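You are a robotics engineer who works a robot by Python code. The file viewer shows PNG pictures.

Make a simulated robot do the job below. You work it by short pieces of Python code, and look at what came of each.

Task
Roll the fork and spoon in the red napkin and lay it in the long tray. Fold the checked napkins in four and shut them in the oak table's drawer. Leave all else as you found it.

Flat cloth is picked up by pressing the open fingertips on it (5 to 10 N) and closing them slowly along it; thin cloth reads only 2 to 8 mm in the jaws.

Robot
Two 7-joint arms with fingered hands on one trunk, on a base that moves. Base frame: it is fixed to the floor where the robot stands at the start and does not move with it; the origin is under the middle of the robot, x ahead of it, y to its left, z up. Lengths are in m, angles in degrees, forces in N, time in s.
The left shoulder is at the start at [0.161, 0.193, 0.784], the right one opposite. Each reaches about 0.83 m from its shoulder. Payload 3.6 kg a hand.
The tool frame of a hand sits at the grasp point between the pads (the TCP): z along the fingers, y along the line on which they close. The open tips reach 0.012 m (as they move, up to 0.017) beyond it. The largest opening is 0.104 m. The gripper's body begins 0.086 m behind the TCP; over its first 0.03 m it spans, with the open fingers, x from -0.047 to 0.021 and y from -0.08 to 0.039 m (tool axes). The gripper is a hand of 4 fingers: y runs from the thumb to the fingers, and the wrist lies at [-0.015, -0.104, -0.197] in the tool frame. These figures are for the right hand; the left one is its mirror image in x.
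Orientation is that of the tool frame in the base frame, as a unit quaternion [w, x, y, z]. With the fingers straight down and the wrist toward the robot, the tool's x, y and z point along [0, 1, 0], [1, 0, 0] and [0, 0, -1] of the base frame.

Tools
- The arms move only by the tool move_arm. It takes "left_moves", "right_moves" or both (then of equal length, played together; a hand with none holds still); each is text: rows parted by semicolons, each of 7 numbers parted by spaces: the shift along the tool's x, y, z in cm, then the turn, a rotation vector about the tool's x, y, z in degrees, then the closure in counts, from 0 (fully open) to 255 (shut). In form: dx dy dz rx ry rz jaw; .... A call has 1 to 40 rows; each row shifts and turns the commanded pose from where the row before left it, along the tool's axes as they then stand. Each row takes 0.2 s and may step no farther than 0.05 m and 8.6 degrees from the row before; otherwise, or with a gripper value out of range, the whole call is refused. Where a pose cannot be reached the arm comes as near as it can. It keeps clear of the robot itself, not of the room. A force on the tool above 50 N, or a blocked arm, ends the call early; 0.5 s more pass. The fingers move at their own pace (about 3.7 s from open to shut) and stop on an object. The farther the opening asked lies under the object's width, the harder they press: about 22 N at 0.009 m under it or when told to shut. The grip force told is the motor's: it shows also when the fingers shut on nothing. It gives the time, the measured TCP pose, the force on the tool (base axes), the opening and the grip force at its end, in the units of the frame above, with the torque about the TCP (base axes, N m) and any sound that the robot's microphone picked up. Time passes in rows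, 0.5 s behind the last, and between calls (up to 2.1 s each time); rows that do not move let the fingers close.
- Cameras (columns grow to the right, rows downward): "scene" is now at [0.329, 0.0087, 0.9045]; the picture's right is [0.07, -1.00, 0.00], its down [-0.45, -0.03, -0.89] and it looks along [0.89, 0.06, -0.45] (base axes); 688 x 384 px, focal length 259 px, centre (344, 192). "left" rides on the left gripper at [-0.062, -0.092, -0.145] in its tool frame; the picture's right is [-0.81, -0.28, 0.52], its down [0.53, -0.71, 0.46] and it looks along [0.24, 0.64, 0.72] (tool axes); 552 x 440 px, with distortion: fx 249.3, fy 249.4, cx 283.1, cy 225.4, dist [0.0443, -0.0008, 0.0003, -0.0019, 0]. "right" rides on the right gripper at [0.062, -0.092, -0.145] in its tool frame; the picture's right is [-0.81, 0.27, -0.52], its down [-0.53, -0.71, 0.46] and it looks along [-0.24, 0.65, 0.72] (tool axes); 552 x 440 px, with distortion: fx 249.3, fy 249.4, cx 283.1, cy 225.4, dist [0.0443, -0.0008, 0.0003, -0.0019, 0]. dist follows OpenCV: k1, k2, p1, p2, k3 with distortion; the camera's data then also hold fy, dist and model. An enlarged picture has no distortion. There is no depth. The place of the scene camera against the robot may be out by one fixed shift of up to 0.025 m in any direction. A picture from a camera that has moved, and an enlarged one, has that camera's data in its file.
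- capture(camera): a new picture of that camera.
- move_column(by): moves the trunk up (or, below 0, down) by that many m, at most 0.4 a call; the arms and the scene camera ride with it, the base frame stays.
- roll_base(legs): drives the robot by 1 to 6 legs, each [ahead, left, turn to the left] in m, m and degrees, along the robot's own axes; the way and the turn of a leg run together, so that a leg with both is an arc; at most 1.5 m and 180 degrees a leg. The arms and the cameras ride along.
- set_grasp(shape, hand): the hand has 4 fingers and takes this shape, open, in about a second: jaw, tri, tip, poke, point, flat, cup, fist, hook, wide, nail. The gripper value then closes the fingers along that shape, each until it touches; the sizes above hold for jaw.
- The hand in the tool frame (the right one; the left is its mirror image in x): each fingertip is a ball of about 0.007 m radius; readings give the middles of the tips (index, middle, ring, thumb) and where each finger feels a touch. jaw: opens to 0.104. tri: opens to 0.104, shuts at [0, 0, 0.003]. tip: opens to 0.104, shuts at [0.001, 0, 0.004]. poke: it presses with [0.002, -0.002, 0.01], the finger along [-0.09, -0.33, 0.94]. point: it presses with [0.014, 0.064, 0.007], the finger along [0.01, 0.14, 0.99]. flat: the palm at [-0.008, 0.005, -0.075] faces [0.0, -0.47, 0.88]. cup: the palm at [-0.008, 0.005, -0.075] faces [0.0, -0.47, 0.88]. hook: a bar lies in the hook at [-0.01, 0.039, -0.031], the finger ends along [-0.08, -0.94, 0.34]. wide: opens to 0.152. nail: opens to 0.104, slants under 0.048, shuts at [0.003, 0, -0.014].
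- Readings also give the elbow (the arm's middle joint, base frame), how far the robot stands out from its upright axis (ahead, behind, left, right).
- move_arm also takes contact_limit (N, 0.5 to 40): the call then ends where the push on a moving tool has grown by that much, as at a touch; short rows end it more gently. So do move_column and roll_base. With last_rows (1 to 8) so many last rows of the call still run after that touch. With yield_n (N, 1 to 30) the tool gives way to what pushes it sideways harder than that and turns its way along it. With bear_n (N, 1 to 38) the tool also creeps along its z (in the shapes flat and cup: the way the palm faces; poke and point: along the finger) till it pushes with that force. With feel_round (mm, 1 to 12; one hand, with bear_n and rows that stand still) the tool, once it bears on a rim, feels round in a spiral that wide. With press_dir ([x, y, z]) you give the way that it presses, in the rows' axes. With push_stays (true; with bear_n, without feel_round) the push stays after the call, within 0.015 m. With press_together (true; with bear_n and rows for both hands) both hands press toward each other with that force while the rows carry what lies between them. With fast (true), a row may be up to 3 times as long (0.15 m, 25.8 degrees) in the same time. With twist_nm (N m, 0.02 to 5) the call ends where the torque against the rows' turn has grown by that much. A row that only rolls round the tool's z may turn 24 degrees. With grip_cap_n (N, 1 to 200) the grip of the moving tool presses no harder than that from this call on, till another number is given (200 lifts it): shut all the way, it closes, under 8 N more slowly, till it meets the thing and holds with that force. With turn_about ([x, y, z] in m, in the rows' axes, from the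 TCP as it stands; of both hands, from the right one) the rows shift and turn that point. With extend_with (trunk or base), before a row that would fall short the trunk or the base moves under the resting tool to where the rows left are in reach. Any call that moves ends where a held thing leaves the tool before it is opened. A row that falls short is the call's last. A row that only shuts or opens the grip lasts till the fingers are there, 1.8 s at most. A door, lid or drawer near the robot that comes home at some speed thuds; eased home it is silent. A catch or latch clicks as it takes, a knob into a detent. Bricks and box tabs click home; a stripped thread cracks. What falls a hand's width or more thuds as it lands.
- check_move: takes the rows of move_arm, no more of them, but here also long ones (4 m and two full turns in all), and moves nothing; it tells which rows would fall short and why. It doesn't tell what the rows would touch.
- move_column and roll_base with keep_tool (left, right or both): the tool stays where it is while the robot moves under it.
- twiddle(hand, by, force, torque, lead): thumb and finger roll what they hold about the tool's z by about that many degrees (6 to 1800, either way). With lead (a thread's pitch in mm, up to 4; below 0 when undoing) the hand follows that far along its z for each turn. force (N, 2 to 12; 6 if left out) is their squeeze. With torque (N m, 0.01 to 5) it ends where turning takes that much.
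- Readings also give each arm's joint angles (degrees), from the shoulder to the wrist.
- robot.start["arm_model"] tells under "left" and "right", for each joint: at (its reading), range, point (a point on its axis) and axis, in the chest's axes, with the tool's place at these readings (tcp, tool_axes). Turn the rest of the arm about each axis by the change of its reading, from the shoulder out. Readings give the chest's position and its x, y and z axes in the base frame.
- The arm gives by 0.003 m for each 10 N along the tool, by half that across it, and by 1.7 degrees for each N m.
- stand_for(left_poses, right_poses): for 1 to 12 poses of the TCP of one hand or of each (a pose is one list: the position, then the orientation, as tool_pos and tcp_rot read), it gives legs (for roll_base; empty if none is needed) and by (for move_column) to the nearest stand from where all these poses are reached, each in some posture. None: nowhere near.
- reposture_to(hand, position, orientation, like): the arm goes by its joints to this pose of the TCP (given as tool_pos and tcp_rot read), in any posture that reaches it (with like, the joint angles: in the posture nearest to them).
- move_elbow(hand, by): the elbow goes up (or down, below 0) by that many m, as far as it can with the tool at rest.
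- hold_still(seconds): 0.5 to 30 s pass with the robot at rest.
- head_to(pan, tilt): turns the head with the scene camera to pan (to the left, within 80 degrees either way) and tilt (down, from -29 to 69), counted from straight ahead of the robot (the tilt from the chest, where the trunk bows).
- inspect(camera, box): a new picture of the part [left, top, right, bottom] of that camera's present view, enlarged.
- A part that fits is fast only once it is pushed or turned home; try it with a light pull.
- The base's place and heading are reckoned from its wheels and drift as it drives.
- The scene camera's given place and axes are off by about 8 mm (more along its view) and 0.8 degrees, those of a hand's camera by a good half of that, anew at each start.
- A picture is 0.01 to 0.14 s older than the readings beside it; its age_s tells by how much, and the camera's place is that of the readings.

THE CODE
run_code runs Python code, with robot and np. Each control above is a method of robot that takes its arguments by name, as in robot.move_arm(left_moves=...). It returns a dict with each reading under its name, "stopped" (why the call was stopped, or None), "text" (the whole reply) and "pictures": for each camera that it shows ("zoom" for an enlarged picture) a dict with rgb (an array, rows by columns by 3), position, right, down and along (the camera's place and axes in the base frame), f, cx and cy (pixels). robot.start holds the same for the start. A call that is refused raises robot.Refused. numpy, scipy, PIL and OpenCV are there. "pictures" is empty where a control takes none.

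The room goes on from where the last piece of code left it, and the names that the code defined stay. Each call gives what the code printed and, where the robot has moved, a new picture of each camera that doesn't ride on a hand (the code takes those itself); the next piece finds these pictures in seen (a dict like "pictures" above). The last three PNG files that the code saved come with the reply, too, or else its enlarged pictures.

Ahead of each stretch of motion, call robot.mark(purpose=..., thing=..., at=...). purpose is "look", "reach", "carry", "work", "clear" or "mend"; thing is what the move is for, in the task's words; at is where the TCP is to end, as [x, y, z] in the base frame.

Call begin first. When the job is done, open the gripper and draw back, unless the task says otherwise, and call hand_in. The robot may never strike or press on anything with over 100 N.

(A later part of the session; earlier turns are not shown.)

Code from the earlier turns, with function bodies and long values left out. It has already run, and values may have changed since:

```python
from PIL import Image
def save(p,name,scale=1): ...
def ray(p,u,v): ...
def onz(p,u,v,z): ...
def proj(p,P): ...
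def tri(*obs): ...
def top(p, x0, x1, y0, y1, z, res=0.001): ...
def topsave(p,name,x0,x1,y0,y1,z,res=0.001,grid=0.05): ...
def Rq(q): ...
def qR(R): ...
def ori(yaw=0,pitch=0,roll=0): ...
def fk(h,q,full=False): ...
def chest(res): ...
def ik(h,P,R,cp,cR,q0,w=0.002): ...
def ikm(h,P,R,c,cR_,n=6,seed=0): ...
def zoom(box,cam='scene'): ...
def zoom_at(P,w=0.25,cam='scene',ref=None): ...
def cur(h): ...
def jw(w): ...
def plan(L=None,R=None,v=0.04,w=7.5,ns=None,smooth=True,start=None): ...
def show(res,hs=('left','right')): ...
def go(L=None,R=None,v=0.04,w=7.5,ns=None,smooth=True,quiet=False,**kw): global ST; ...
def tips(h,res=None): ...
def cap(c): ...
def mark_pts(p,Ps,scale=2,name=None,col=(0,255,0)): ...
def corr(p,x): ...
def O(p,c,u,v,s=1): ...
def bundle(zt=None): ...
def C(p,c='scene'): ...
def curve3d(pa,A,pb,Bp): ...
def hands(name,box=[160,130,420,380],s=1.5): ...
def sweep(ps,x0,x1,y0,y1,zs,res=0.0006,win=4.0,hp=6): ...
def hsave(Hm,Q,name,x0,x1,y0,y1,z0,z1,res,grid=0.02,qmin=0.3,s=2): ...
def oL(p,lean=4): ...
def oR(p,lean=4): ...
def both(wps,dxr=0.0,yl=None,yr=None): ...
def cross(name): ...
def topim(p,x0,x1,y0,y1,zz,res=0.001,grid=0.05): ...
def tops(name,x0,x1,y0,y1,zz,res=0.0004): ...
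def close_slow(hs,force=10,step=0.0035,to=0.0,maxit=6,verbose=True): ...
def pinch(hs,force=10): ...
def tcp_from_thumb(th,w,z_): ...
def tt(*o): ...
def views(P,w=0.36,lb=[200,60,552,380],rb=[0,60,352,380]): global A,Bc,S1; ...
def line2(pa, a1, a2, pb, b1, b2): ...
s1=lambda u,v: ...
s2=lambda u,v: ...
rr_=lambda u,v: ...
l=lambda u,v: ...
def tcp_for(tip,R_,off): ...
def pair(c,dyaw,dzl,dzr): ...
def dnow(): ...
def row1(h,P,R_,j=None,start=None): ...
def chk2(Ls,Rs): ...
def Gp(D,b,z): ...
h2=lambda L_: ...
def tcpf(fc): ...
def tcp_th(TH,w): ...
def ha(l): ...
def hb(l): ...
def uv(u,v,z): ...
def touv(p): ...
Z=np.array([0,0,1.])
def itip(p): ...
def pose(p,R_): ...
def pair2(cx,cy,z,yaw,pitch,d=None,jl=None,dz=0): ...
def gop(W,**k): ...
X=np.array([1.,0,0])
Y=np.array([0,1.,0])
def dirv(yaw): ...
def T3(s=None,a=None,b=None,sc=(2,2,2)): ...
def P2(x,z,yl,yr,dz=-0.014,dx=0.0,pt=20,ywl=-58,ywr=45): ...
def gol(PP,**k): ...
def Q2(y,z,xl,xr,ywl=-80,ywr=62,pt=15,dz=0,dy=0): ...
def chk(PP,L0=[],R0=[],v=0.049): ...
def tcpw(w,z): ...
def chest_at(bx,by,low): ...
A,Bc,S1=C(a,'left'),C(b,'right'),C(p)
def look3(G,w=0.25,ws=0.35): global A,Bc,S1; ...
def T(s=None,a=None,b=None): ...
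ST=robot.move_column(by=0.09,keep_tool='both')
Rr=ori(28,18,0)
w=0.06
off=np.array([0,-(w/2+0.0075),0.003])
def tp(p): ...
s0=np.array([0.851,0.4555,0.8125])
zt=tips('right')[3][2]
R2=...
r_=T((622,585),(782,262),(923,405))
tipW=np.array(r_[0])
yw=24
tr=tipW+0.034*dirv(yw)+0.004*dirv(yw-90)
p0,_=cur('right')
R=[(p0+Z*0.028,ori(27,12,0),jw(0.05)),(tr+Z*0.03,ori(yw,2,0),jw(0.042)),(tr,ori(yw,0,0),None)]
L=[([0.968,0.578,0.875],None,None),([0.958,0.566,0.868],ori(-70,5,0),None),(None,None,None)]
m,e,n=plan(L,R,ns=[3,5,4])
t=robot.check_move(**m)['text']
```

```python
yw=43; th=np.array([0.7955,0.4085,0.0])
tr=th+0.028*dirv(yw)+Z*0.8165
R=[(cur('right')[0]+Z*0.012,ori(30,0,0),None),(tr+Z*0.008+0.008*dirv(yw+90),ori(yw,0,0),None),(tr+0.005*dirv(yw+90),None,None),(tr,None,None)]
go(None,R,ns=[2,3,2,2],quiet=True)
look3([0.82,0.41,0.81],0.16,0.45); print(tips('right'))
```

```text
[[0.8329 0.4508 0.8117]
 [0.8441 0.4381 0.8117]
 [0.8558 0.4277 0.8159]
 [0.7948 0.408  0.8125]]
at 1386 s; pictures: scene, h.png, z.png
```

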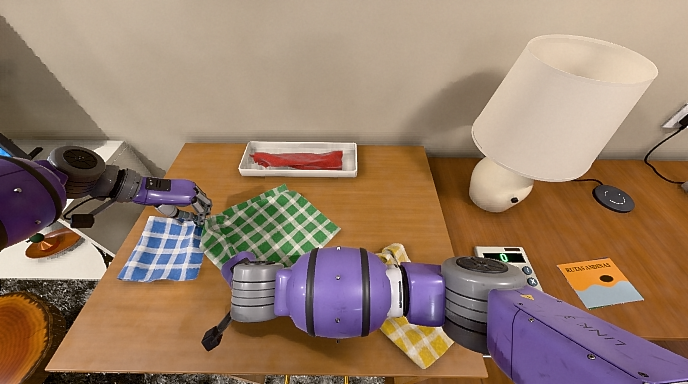

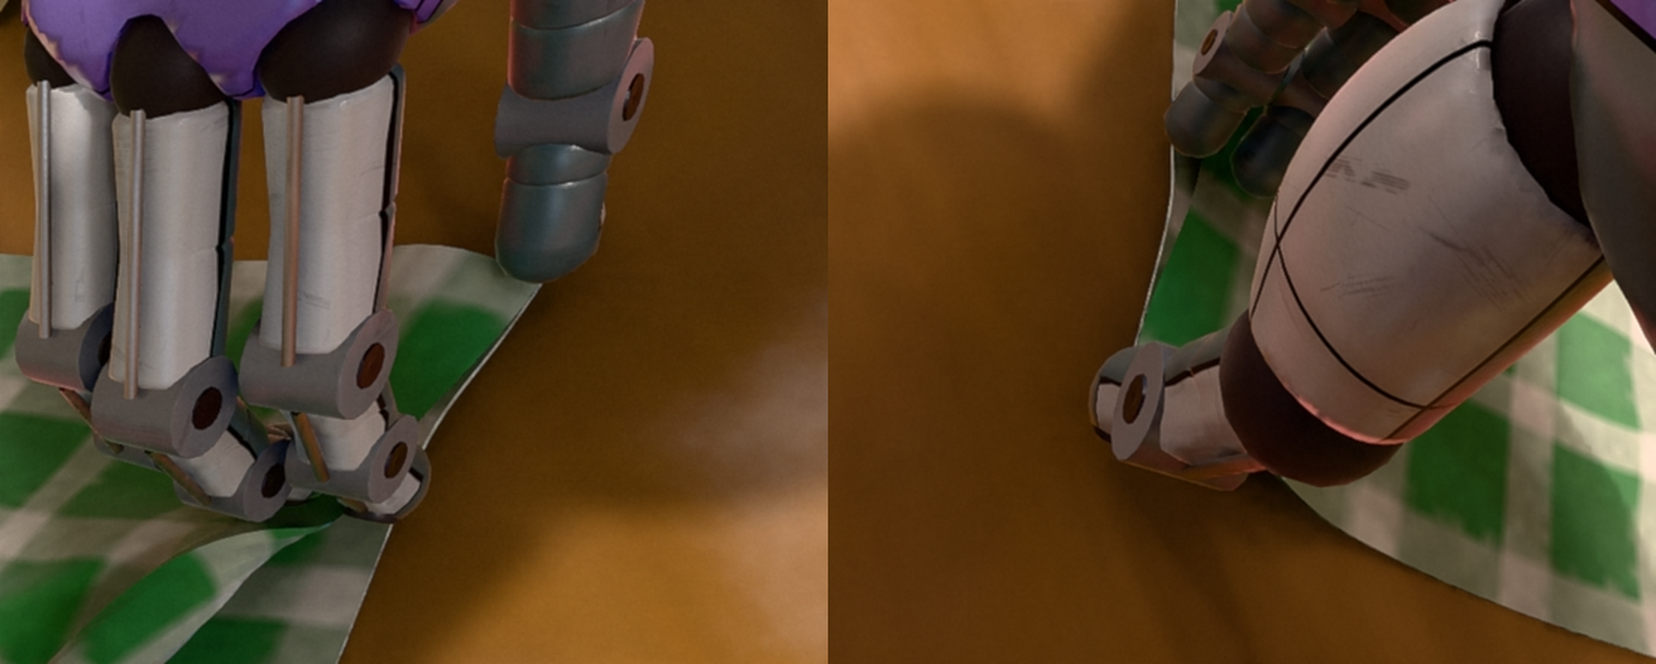

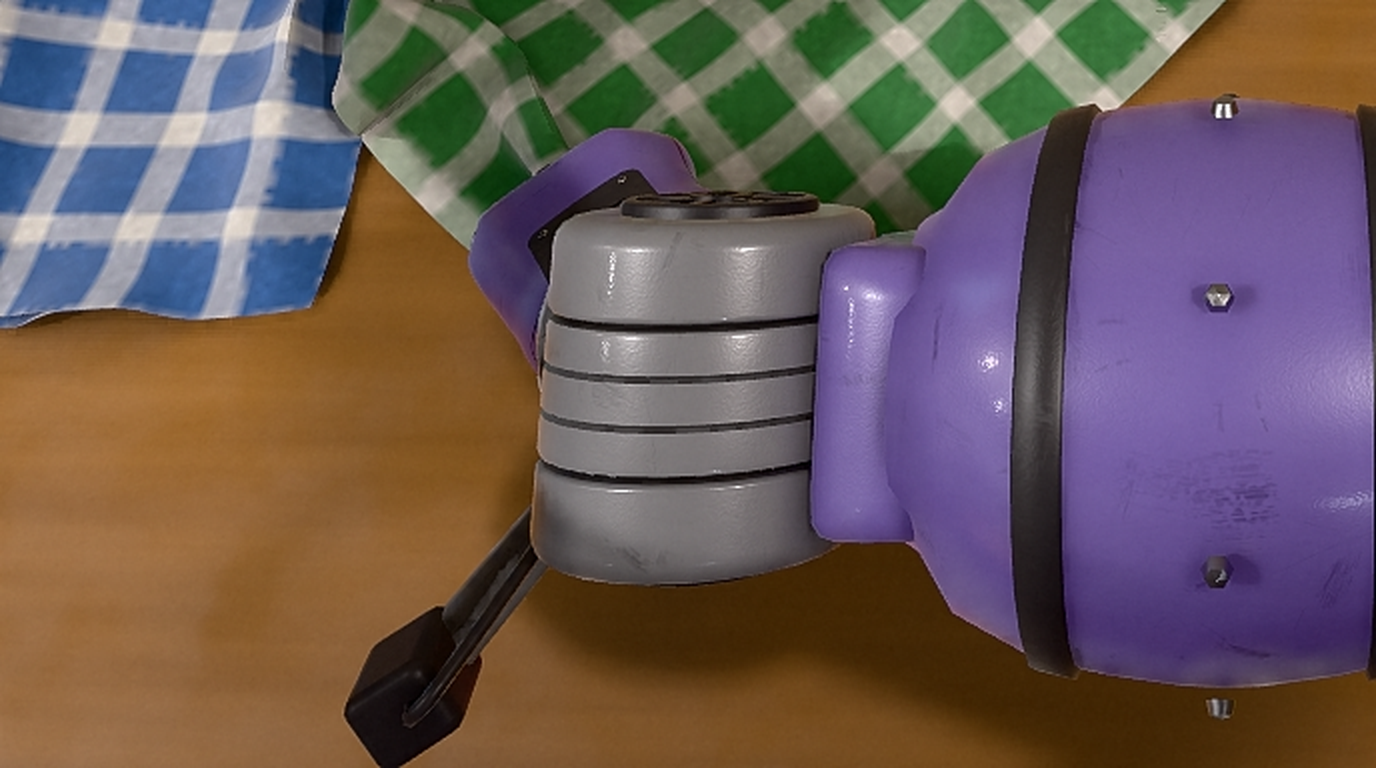

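```python
robot.mark(purpose='mend',thing='green checked napkin',at=[0.82,0.42,0.85])
Rr=ori(30,16,0); w=0.05; off=np.array([0,-(w/2+0.0075),0.003])
go(None,[(cur('right')[0]+Z*0.015,None,None),(tp(np.array([0.785,0.405,0.84])),Rr,jw(w))],ns=[3,4],quiet=True)
look3([0.82,0.41,0.81],0.16,0.45); print(tips('right'))
```

```text
[[0.8355 0.4425 0.8576]
 [0.8448 0.4268 0.8575]
 [0.8539 0.4125 0.8609]
 [0.7854 0.4056 0.8405]]
at 1387 s; pictures: scene, h.png, z.png
```

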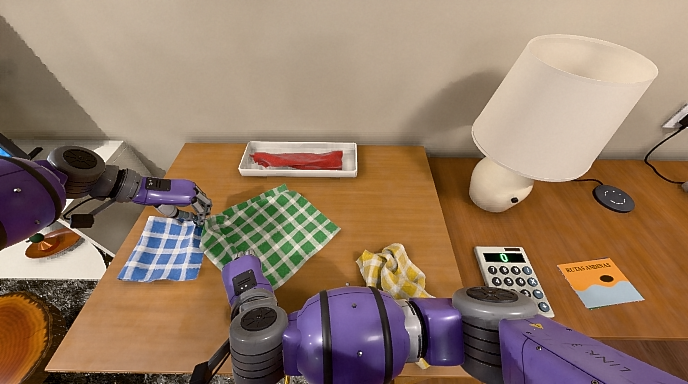

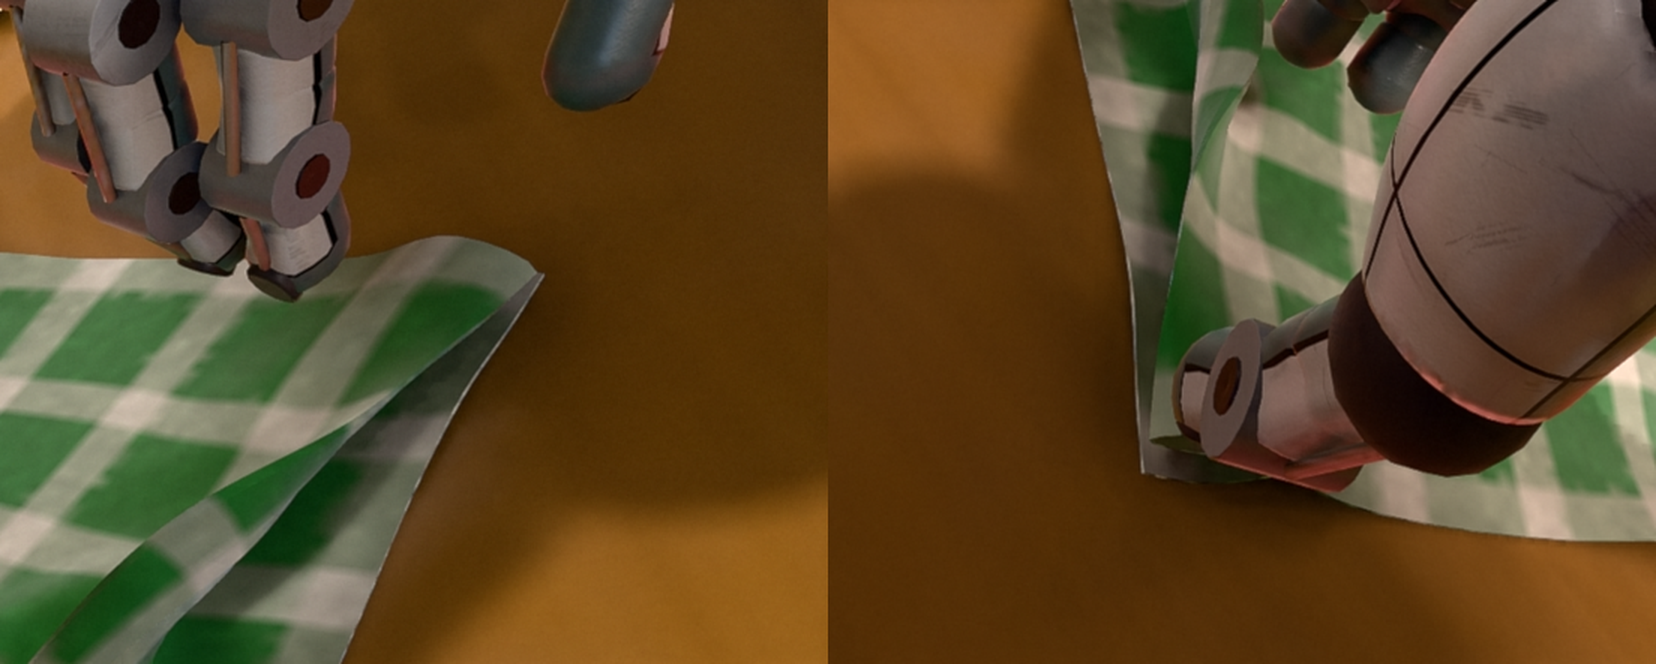

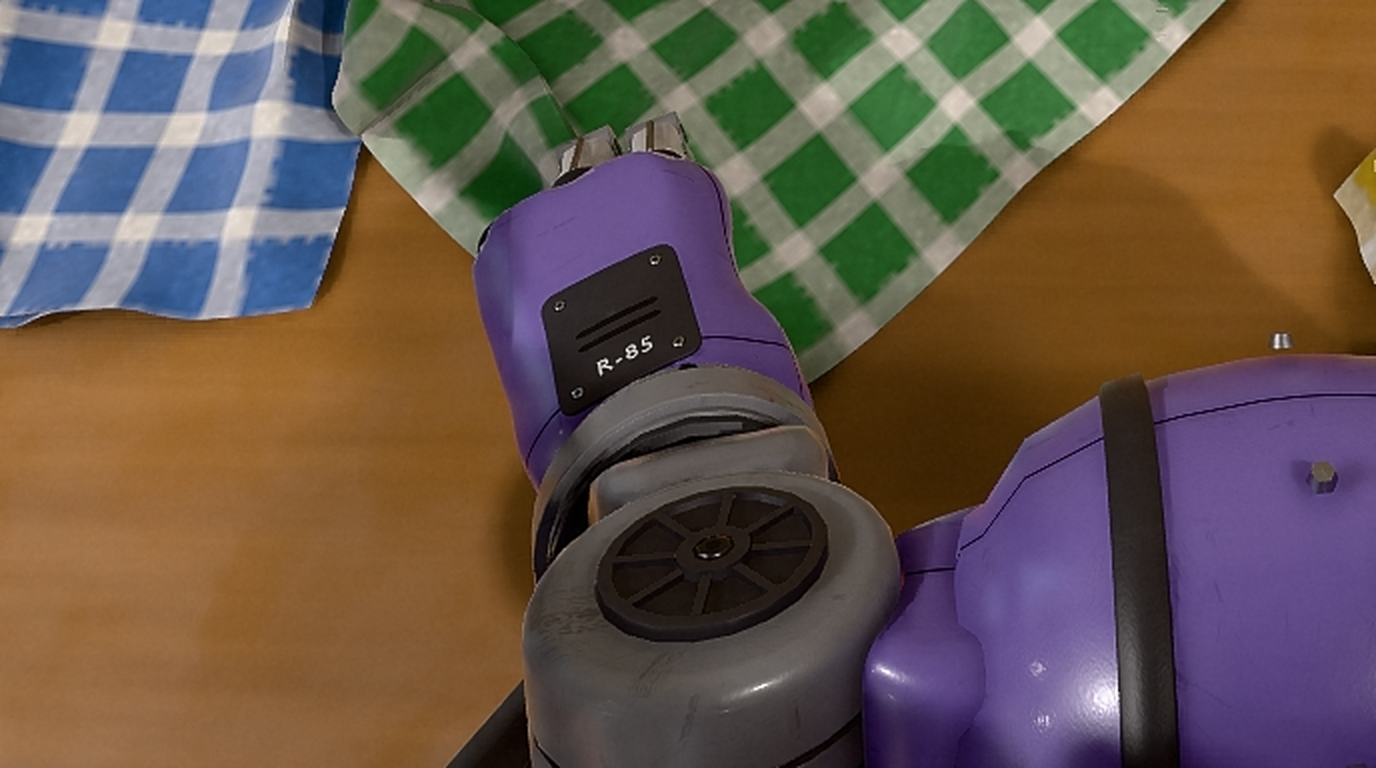

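```python
tipW=onz(Bc,(1142-828)/1.5,472/1.5,0.8015); h1=onz(Bc,(1125-828)/1.5,245/1.5,0.8015); print(tipW,h1,T(None,(543,274),(1142,472)),T(None,(435,445),(1125,245)))
print('pleat',curve3d(A,[(u/1.5,v/1.5) for u,v in [(500,310),(430,365),(350,428)]],Bc,[((u-828)/1.5,v/1.5) for u,v in [(1150,440),(1165,320),(1185,215),(1197,150)]]))
u_=(h1-tipW); u_/=np.linalg.norm(u_); n_=np.array([u_[1],-u_[0],0]); print(u_,n_)
s0=tipW+u_*0.040+n_*0.005; s0[2]=0.8125
robot.mark(purpose='mend',thing='green checked napkin',at=tp(s0-n_*0.055).tolist())
R=[(tp(s0-n_*0.014+Z*0.006),Rr,None),(tp(s0-n_*0.008),Rr,None),(tp(s0),Rr,None)]
m,e,n=plan(None,R+[(tp(s0-n_*0.06),Rr,None)],ns=[4,2,2,4]); t=robot.check_move(**m)['text']; print(t[:300])
if t.startswith('every'):
    go(None,R,ns=[4,2,2],quiet=True)
    go(None,[(None,None)],ns=[6],bear_n=3); print(tips('right'))
    look3([0.82,0.43,0.81],0.16,0.45)
```

```text
[0.7938 0.4032 0.8015] [0.8218 0.4371 0.8015] ([0.7956, 0.403, 0.7994], [0.0003, 0.0003]) ([0.8229, 0.4373, 0.8003], [0.0001, 0.0001])
pleat [(array([0.8051, 0.4115, 0.8026]), [0.0, 0.0]), (array([0.8198, 0.4257, 0.8087]), [0.0, 0.0]), (array([0.8355, 0.4386, 0.813 ]), [0.0, 0.0])]
[0.6373 0.7706 0.    ] [ 0.7706 -0.6373  0.    ]
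every row is in reach
right fingertips at the last pose, as now bent (base frame): [[0.828, 0.505, 0.829], [0.836, 0.49, 0.829], [0.845, 0.476, 0.833], [0.776, 0.469, 0.812]]
t 1390.8 stopped: None
right [0.85, 0.4464, 0.8218] ypr [30.1 15.8 -0. ] F [0.1, -1.0, 2.2] w 0.0494 g 0.1 q [53, -2, -91, 86, -13, -65, 73]
  > left_mean force: [0.37, 0.48, 0.29]
  > right_mean force: [-0.18, -0.89, 2.02]
  > right joints allow a turn about the tool's z of: [50.0, -80.0]
  > stops so far: 1, the hardest at 62 N
[[0.8738 0.4683 0.8268]
 [0.8831 0.4527 0.8268]
 [0.8922 0.4383 0.8302]
 [0.8237 0.4313 0.8101]]
at 1391 s; pictures: scene, h.png, z.png
```

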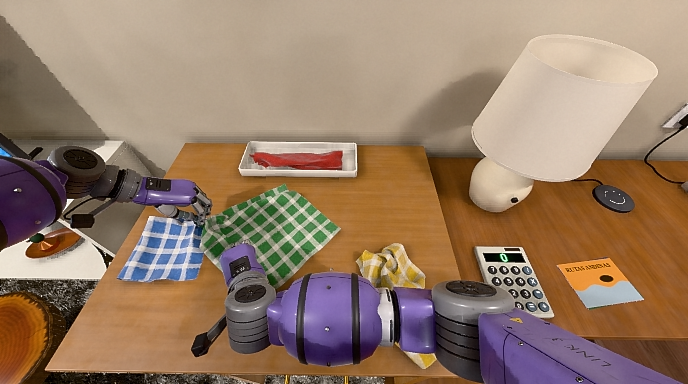

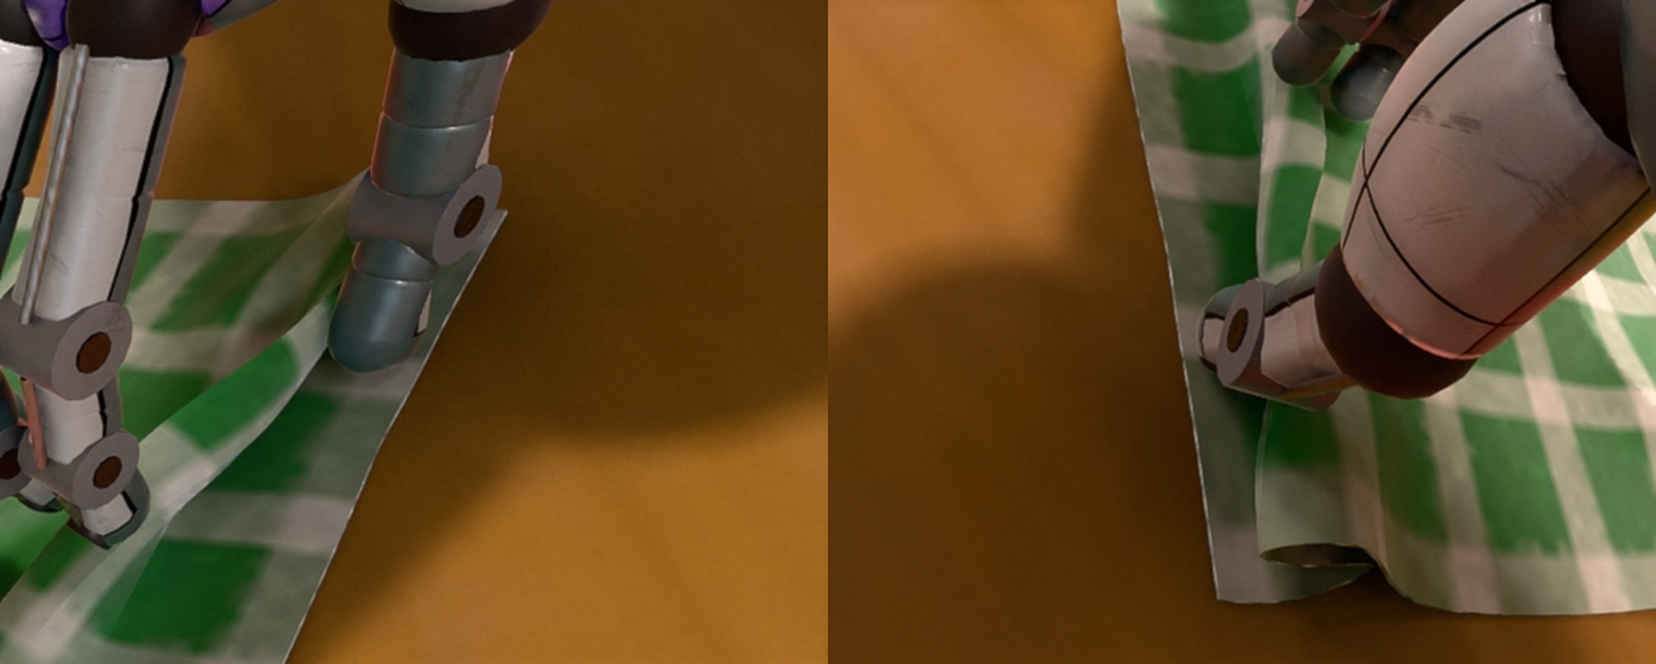

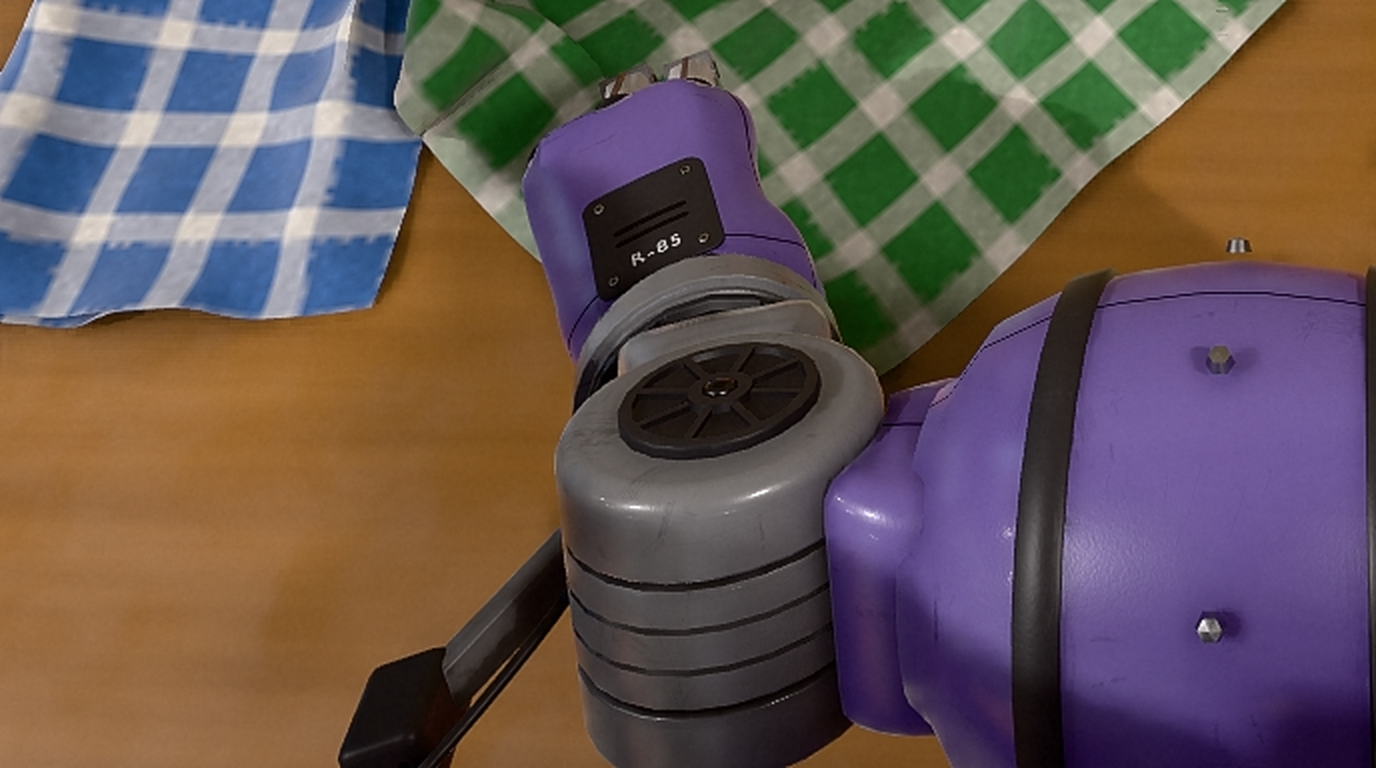

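```python
p0,_=cur('right')
go(None,[(p0+np.array([-0.044,0.034,0]),None,None)],ns=[9],bear_n=3); print(tips('right'))
look3([0.80,0.45,0.81],0.18,0.45)
```

```text
t 1393.1 stopped: None
right [0.8078, 0.4809, 0.8222] ypr [30.2 15.9 -0.2] F [1.4, -1.6, 5.6] w 0.0503 g 0.1 q [48, -8, -93, 83, -17, -69, 73]
  > right_touch: [-, -, -, [0.0025, -0.037, 0.0116]]
  > right joints allow a turn about the tool's z of: [30.0, -80.0]
  > stops so far: 1, the hardest at 62 N
[[0.8316 0.5029 0.8272]
 [0.8409 0.4872 0.8272]
 [0.85   0.4728 0.8307]
 [0.7815 0.4658 0.8105]]
at 1393 s; pictures: scene, h.png, z.png
```

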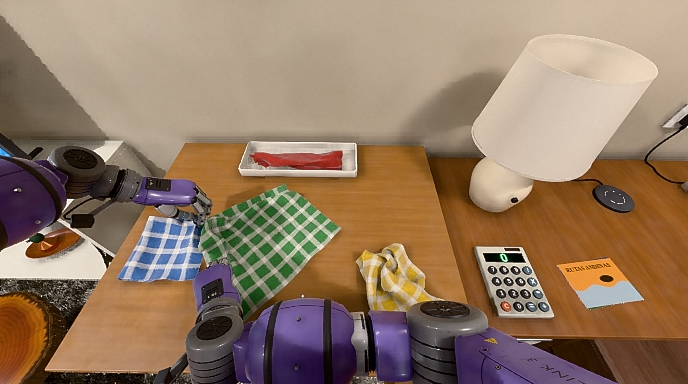

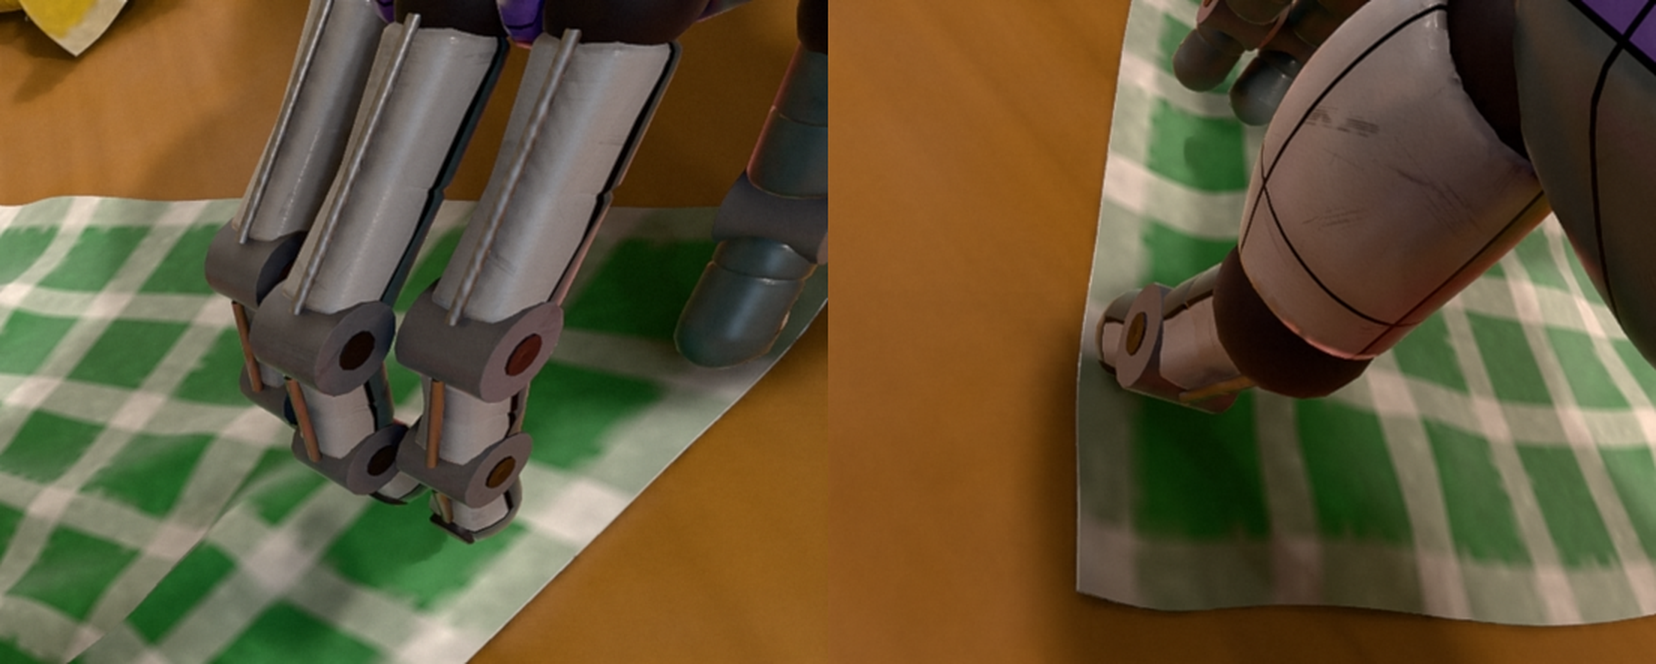

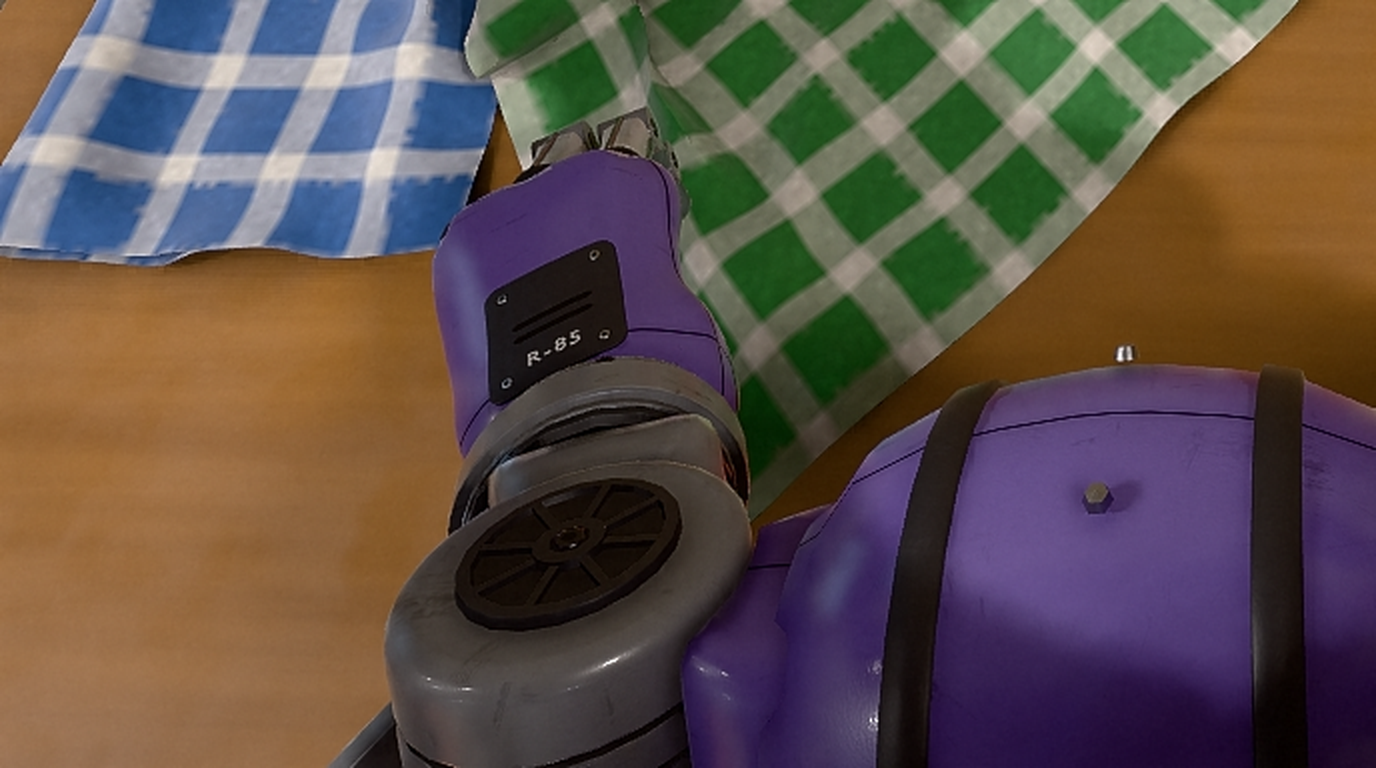

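```python
tipW=onz(Bc,(1077-828)/1.5,591/1.5,0.8015); h1=onz(Bc,(1095-828)/1.5,250/1.5,0.8015); h2_=onz(Bc,(1400-828)/1.5,612/1.5,0.8015); print(tipW,h1,h2_)
a1=np.degrees(np.arctan2(*(h1-tipW)[[1,0]])); a2=np.degrees(np.arctan2(*(h2_-tipW)[[1,0]])); print(a1,a2)
yw=20; th=tipW+0.009*dirv((a1+a2)/2)
tr=th+0.028*dirv(yw); tr[2]=0.8165
robot.mark(purpose='reach',thing='green checked napkin',at=tr.tolist())
p0,_=cur('right')
R=[(p0+Z*0.014,None,None),(tr+Z*0.016,ori(yw,2,0),jw(0.042)),(tr,ori(yw,0,0),None)]
m,e,n=plan(None,R,ns=[2,4,3]); t=robot.check_move(**m)['text']; print(t[:300])
if t.startswith('every'):
    go(None,R,ns=[2,4,3],quiet=True)
    look3([0.78,0.45,0.81],0.16,0.45); print(tips('right'))
```

```text
[0.7467 0.442  0.8015] [0.7928 0.483  0.8015] [0.7963 0.3919 0.8015]
41.650327855859885 -45.31273301287489
every row is in reach
right fingertips at the last pose, as now bent (base frame): [[0.809, 0.467, 0.809], [0.815, 0.451, 0.809], [0.822, 0.436, 0.813], [0.749, 0.44, 0.81]]
[[0.805  0.4659 0.8106]
 [0.8121 0.4506 0.8092]
 [0.8177 0.4354 0.8127]
 [0.7532 0.4416 0.8108]]
at 1395 s; pictures: scene, h.png, z.png
```

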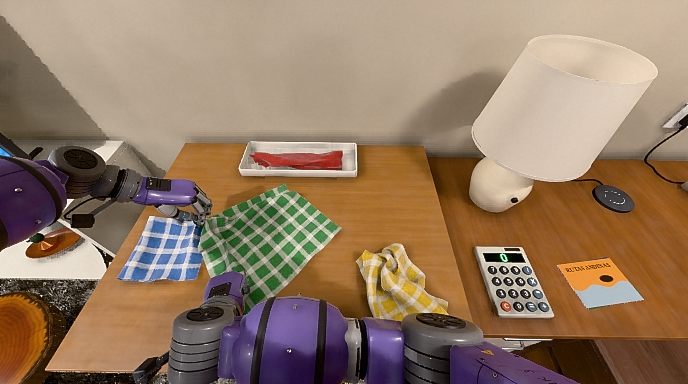

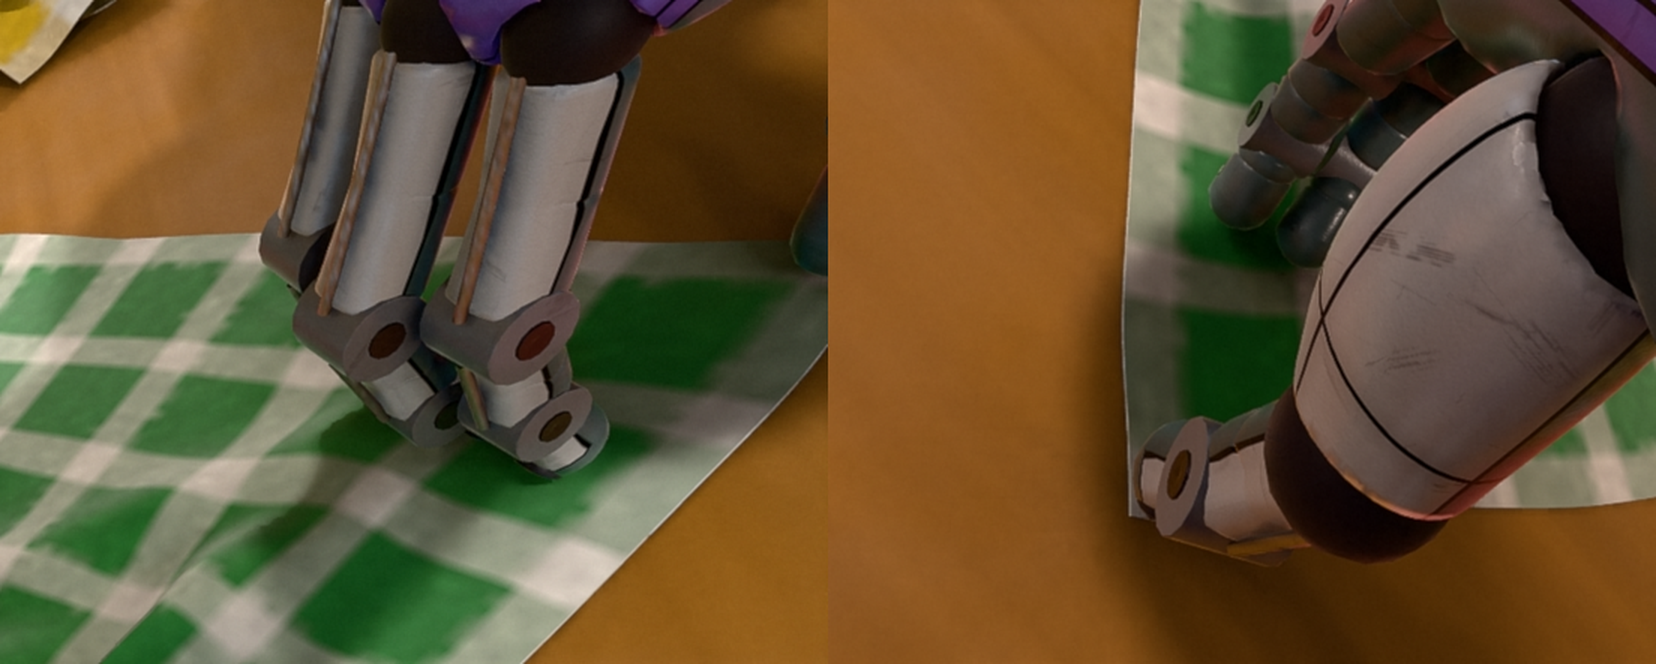

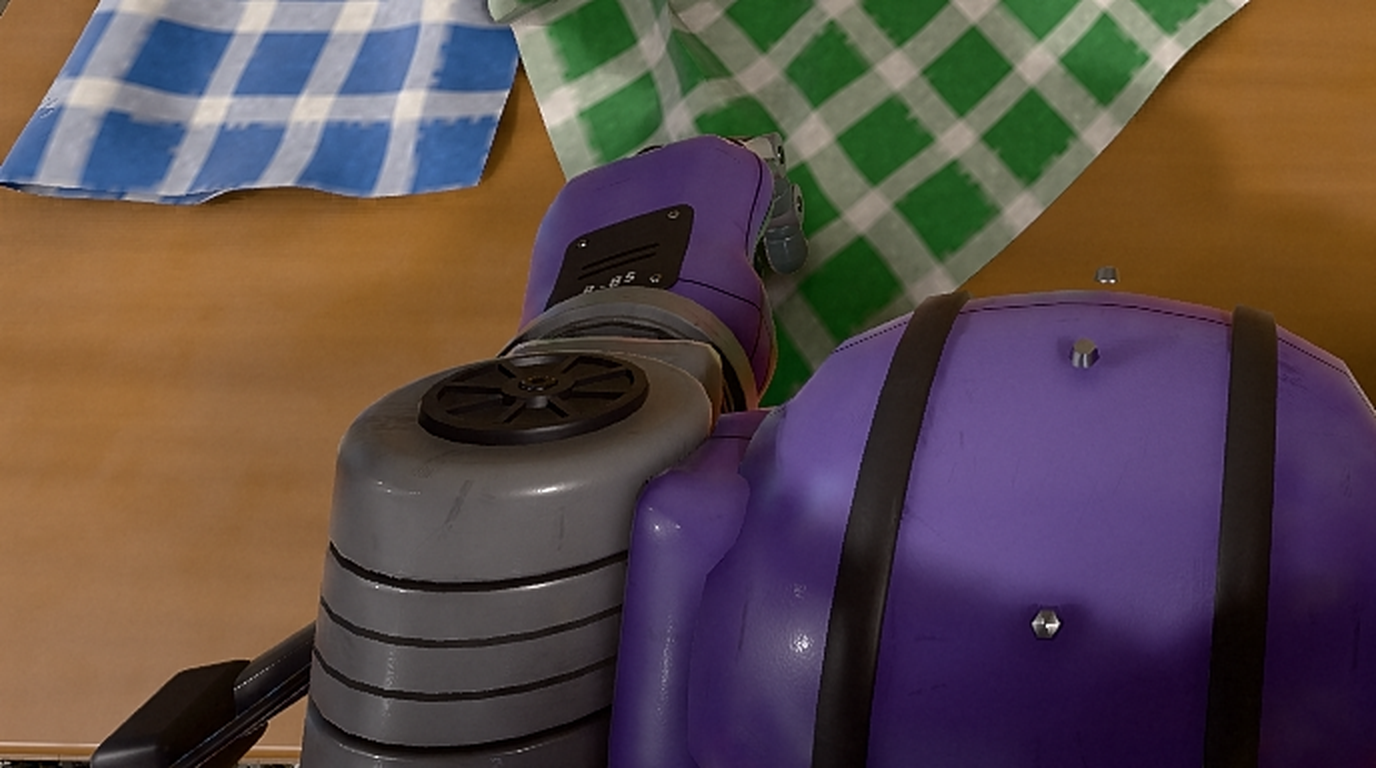

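```python
pinch(['right'],7)
pr,_=cur('right')
go(None,[(pr+Z*0.013,None)],ns=[4],grip_cap_n=20)
print(ST['right_fingertips'])
look3([0.78,0.45,0.81],0.16,0.45)
```

```text
t 1401.5 stopped: None
right [0.7821, 0.4517, 0.8111] ypr [19.7  0.6  0.1] F [0.3, -1.9, 7.8] w 0.0057 g 21.8 q [45, -10, -86, 84, -7, -82, 70]
  > left_mean force: [0.36, 0.62, 0.24]
  > right_mean force: [-0.12, -1.0, 6.71]
  > right joints allow a turn about the tool's z of: [30.0, -130.0]
  > stops so far: 1, the hardest at 62 N
[[0.0076, 0.0079, 0.0027], [-0.011, 0.0091, 0.0026], [-0.0281, 0.0059, 0.0001], [0.0003, -0.0014, -0.0004]]
t 1402.5 stopped: None
right [0.781, 0.4514, 0.8204] ypr [19.8  0.3  0. ] F [0.0, -0.8, -0.5] w 0.0043 g 20.5 q [45, -10, -86, 86, -7, -84, 69]
  > right joints allow a turn about the tool's z of: [30.0, -130.0]
  > stops so far: 1, the hardest at 62 N
[[0.0076, 0.0079, 0.0027], [-0.011, 0.0091, 0.0026], [-0.0287, 0.0051, 0.0002], [0.0002, -0.001, -0.0001]]
at 1403 s; pictures: scene, h.png, z.png
```

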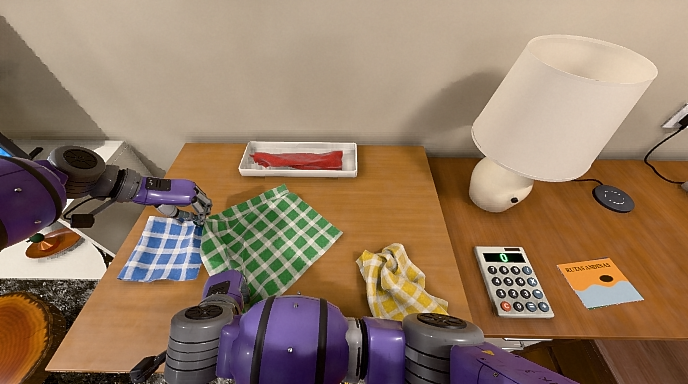

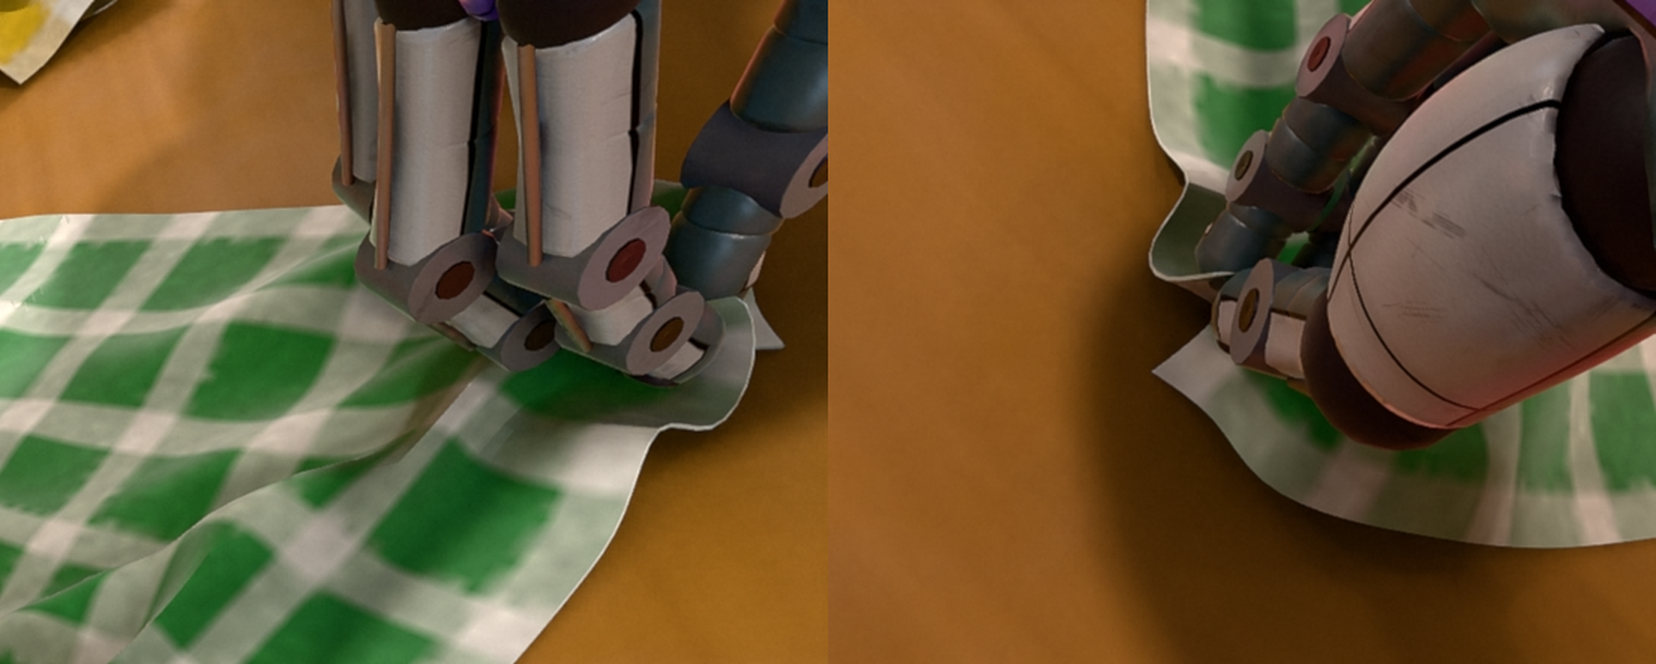

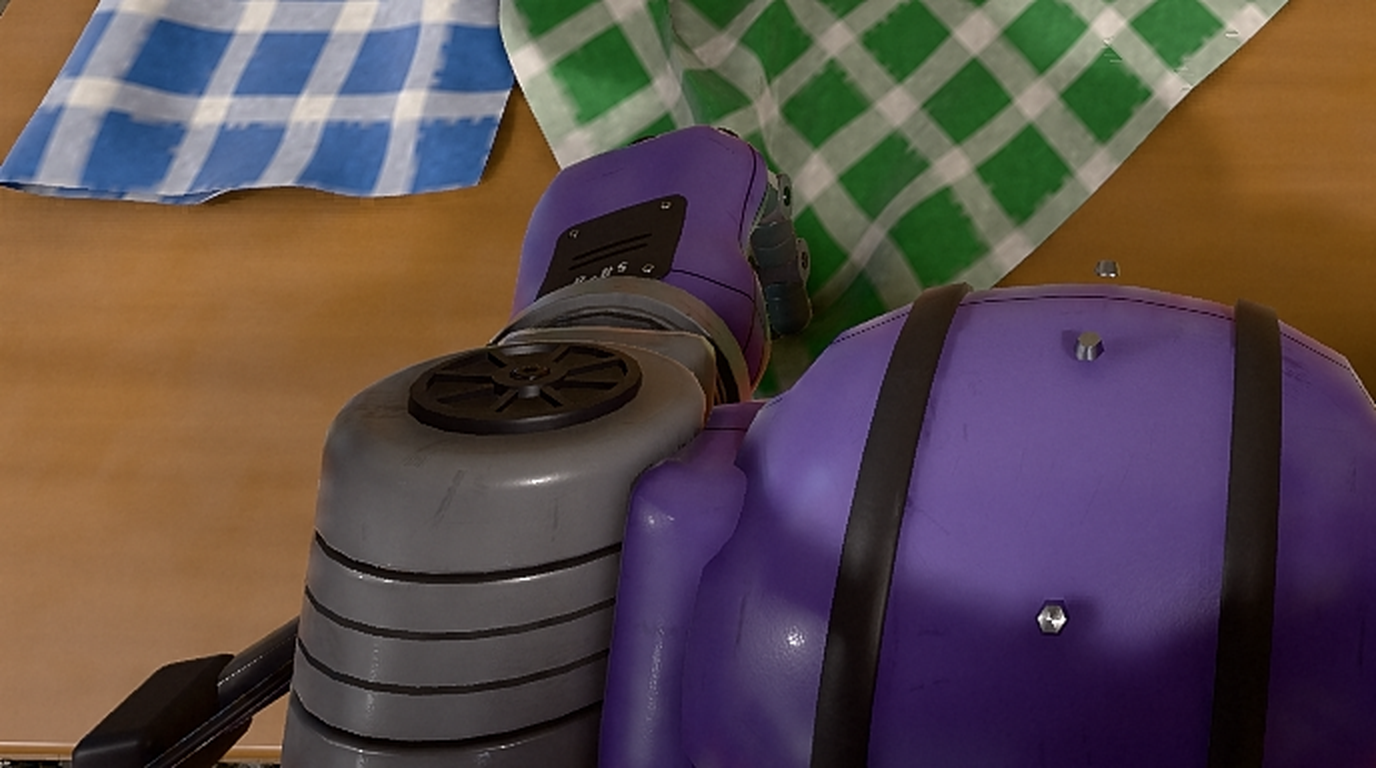

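```python
print(cur('left')[0], cur('right')[0])
robot.mark(purpose='work',thing='green checked napkin',at=[0.865,0.495,1.135])
L=[([0.95,0.555,0.90],ori(-66,6,0),None),([0.91,0.52,1.0],ori(-58,12,0),None),([0.865,0.495,1.135],ori(-50,20,0),None)]
R=[([0.80,0.425,0.865],ori(28,4,0),None),([0.85,0.31,0.99],ori(45,12,0),None),([0.865,0.26,1.135],ori(55,20,0),None)]
m,e,n=plan(L,R,ns=[4,7,8]); t=robot.check_move(**m)['text']; print(t[:500])
if t.startswith('every'):
    go(L,R,ns=[4,7,8])
    p=zoom_at([0.87,0.38,0.98],0.62); save(p,'z.png',2); S1=C(p)
    a=cap('left'); b=cap('right'); A,Bc=C(a,'left'),C(b,'right')
    im=Image.fromarray(np.hstack([a['rgb'],b['rgb']]).astype('uint8')); im.resize((int(im.width*1.5),int(im.height*1.5)),Image.LANCZOS).save('h.png')
```

```text
[0.9584 0.5657 0.8682] [0.781  0.4514 0.8204]
every row is in reach
left fingertips at the last pose, as now bent (base frame): [[0.864, 0.488, 1.134], [0.881, 0.496, 1.135], [0.889, 0.51, 1.136], [0.868, 0.496, 1.136]]
right fingertips at the last pose, as now bent (base frame): [[0.864, 0.271, 1.135], [0.88, 0.262, 1.135], [0.891, 0.248, 1.137], [0.865, 0.259, 1.135]]
t 1406.8 stopped: None
left [0.8653, 0.4955, 1.1345] ypr [-50.5  19.9  -0.1] F [0.2, 0.5, 0.1] w 0.002 g 20.0 q [81, 100, -65, 124, 129, -39, -43]
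right [0.865, 0.2608, 1.1354] ypr [55.  19.6  0. ] F [0.2, -0.1, -0.3] w 0.0041 g 20.1 q [80, 39, -58, 137, 53, -68, 36]
  > left joints allow a turn about the tool's z of: [170.0, -20.0]
  > right joints allow a turn about the tool's z of: [110.0, -220.0]
  > stops so far: 1, the hardest at 62 N
at 1408 s; pictures: scene, z.png, h.png
```

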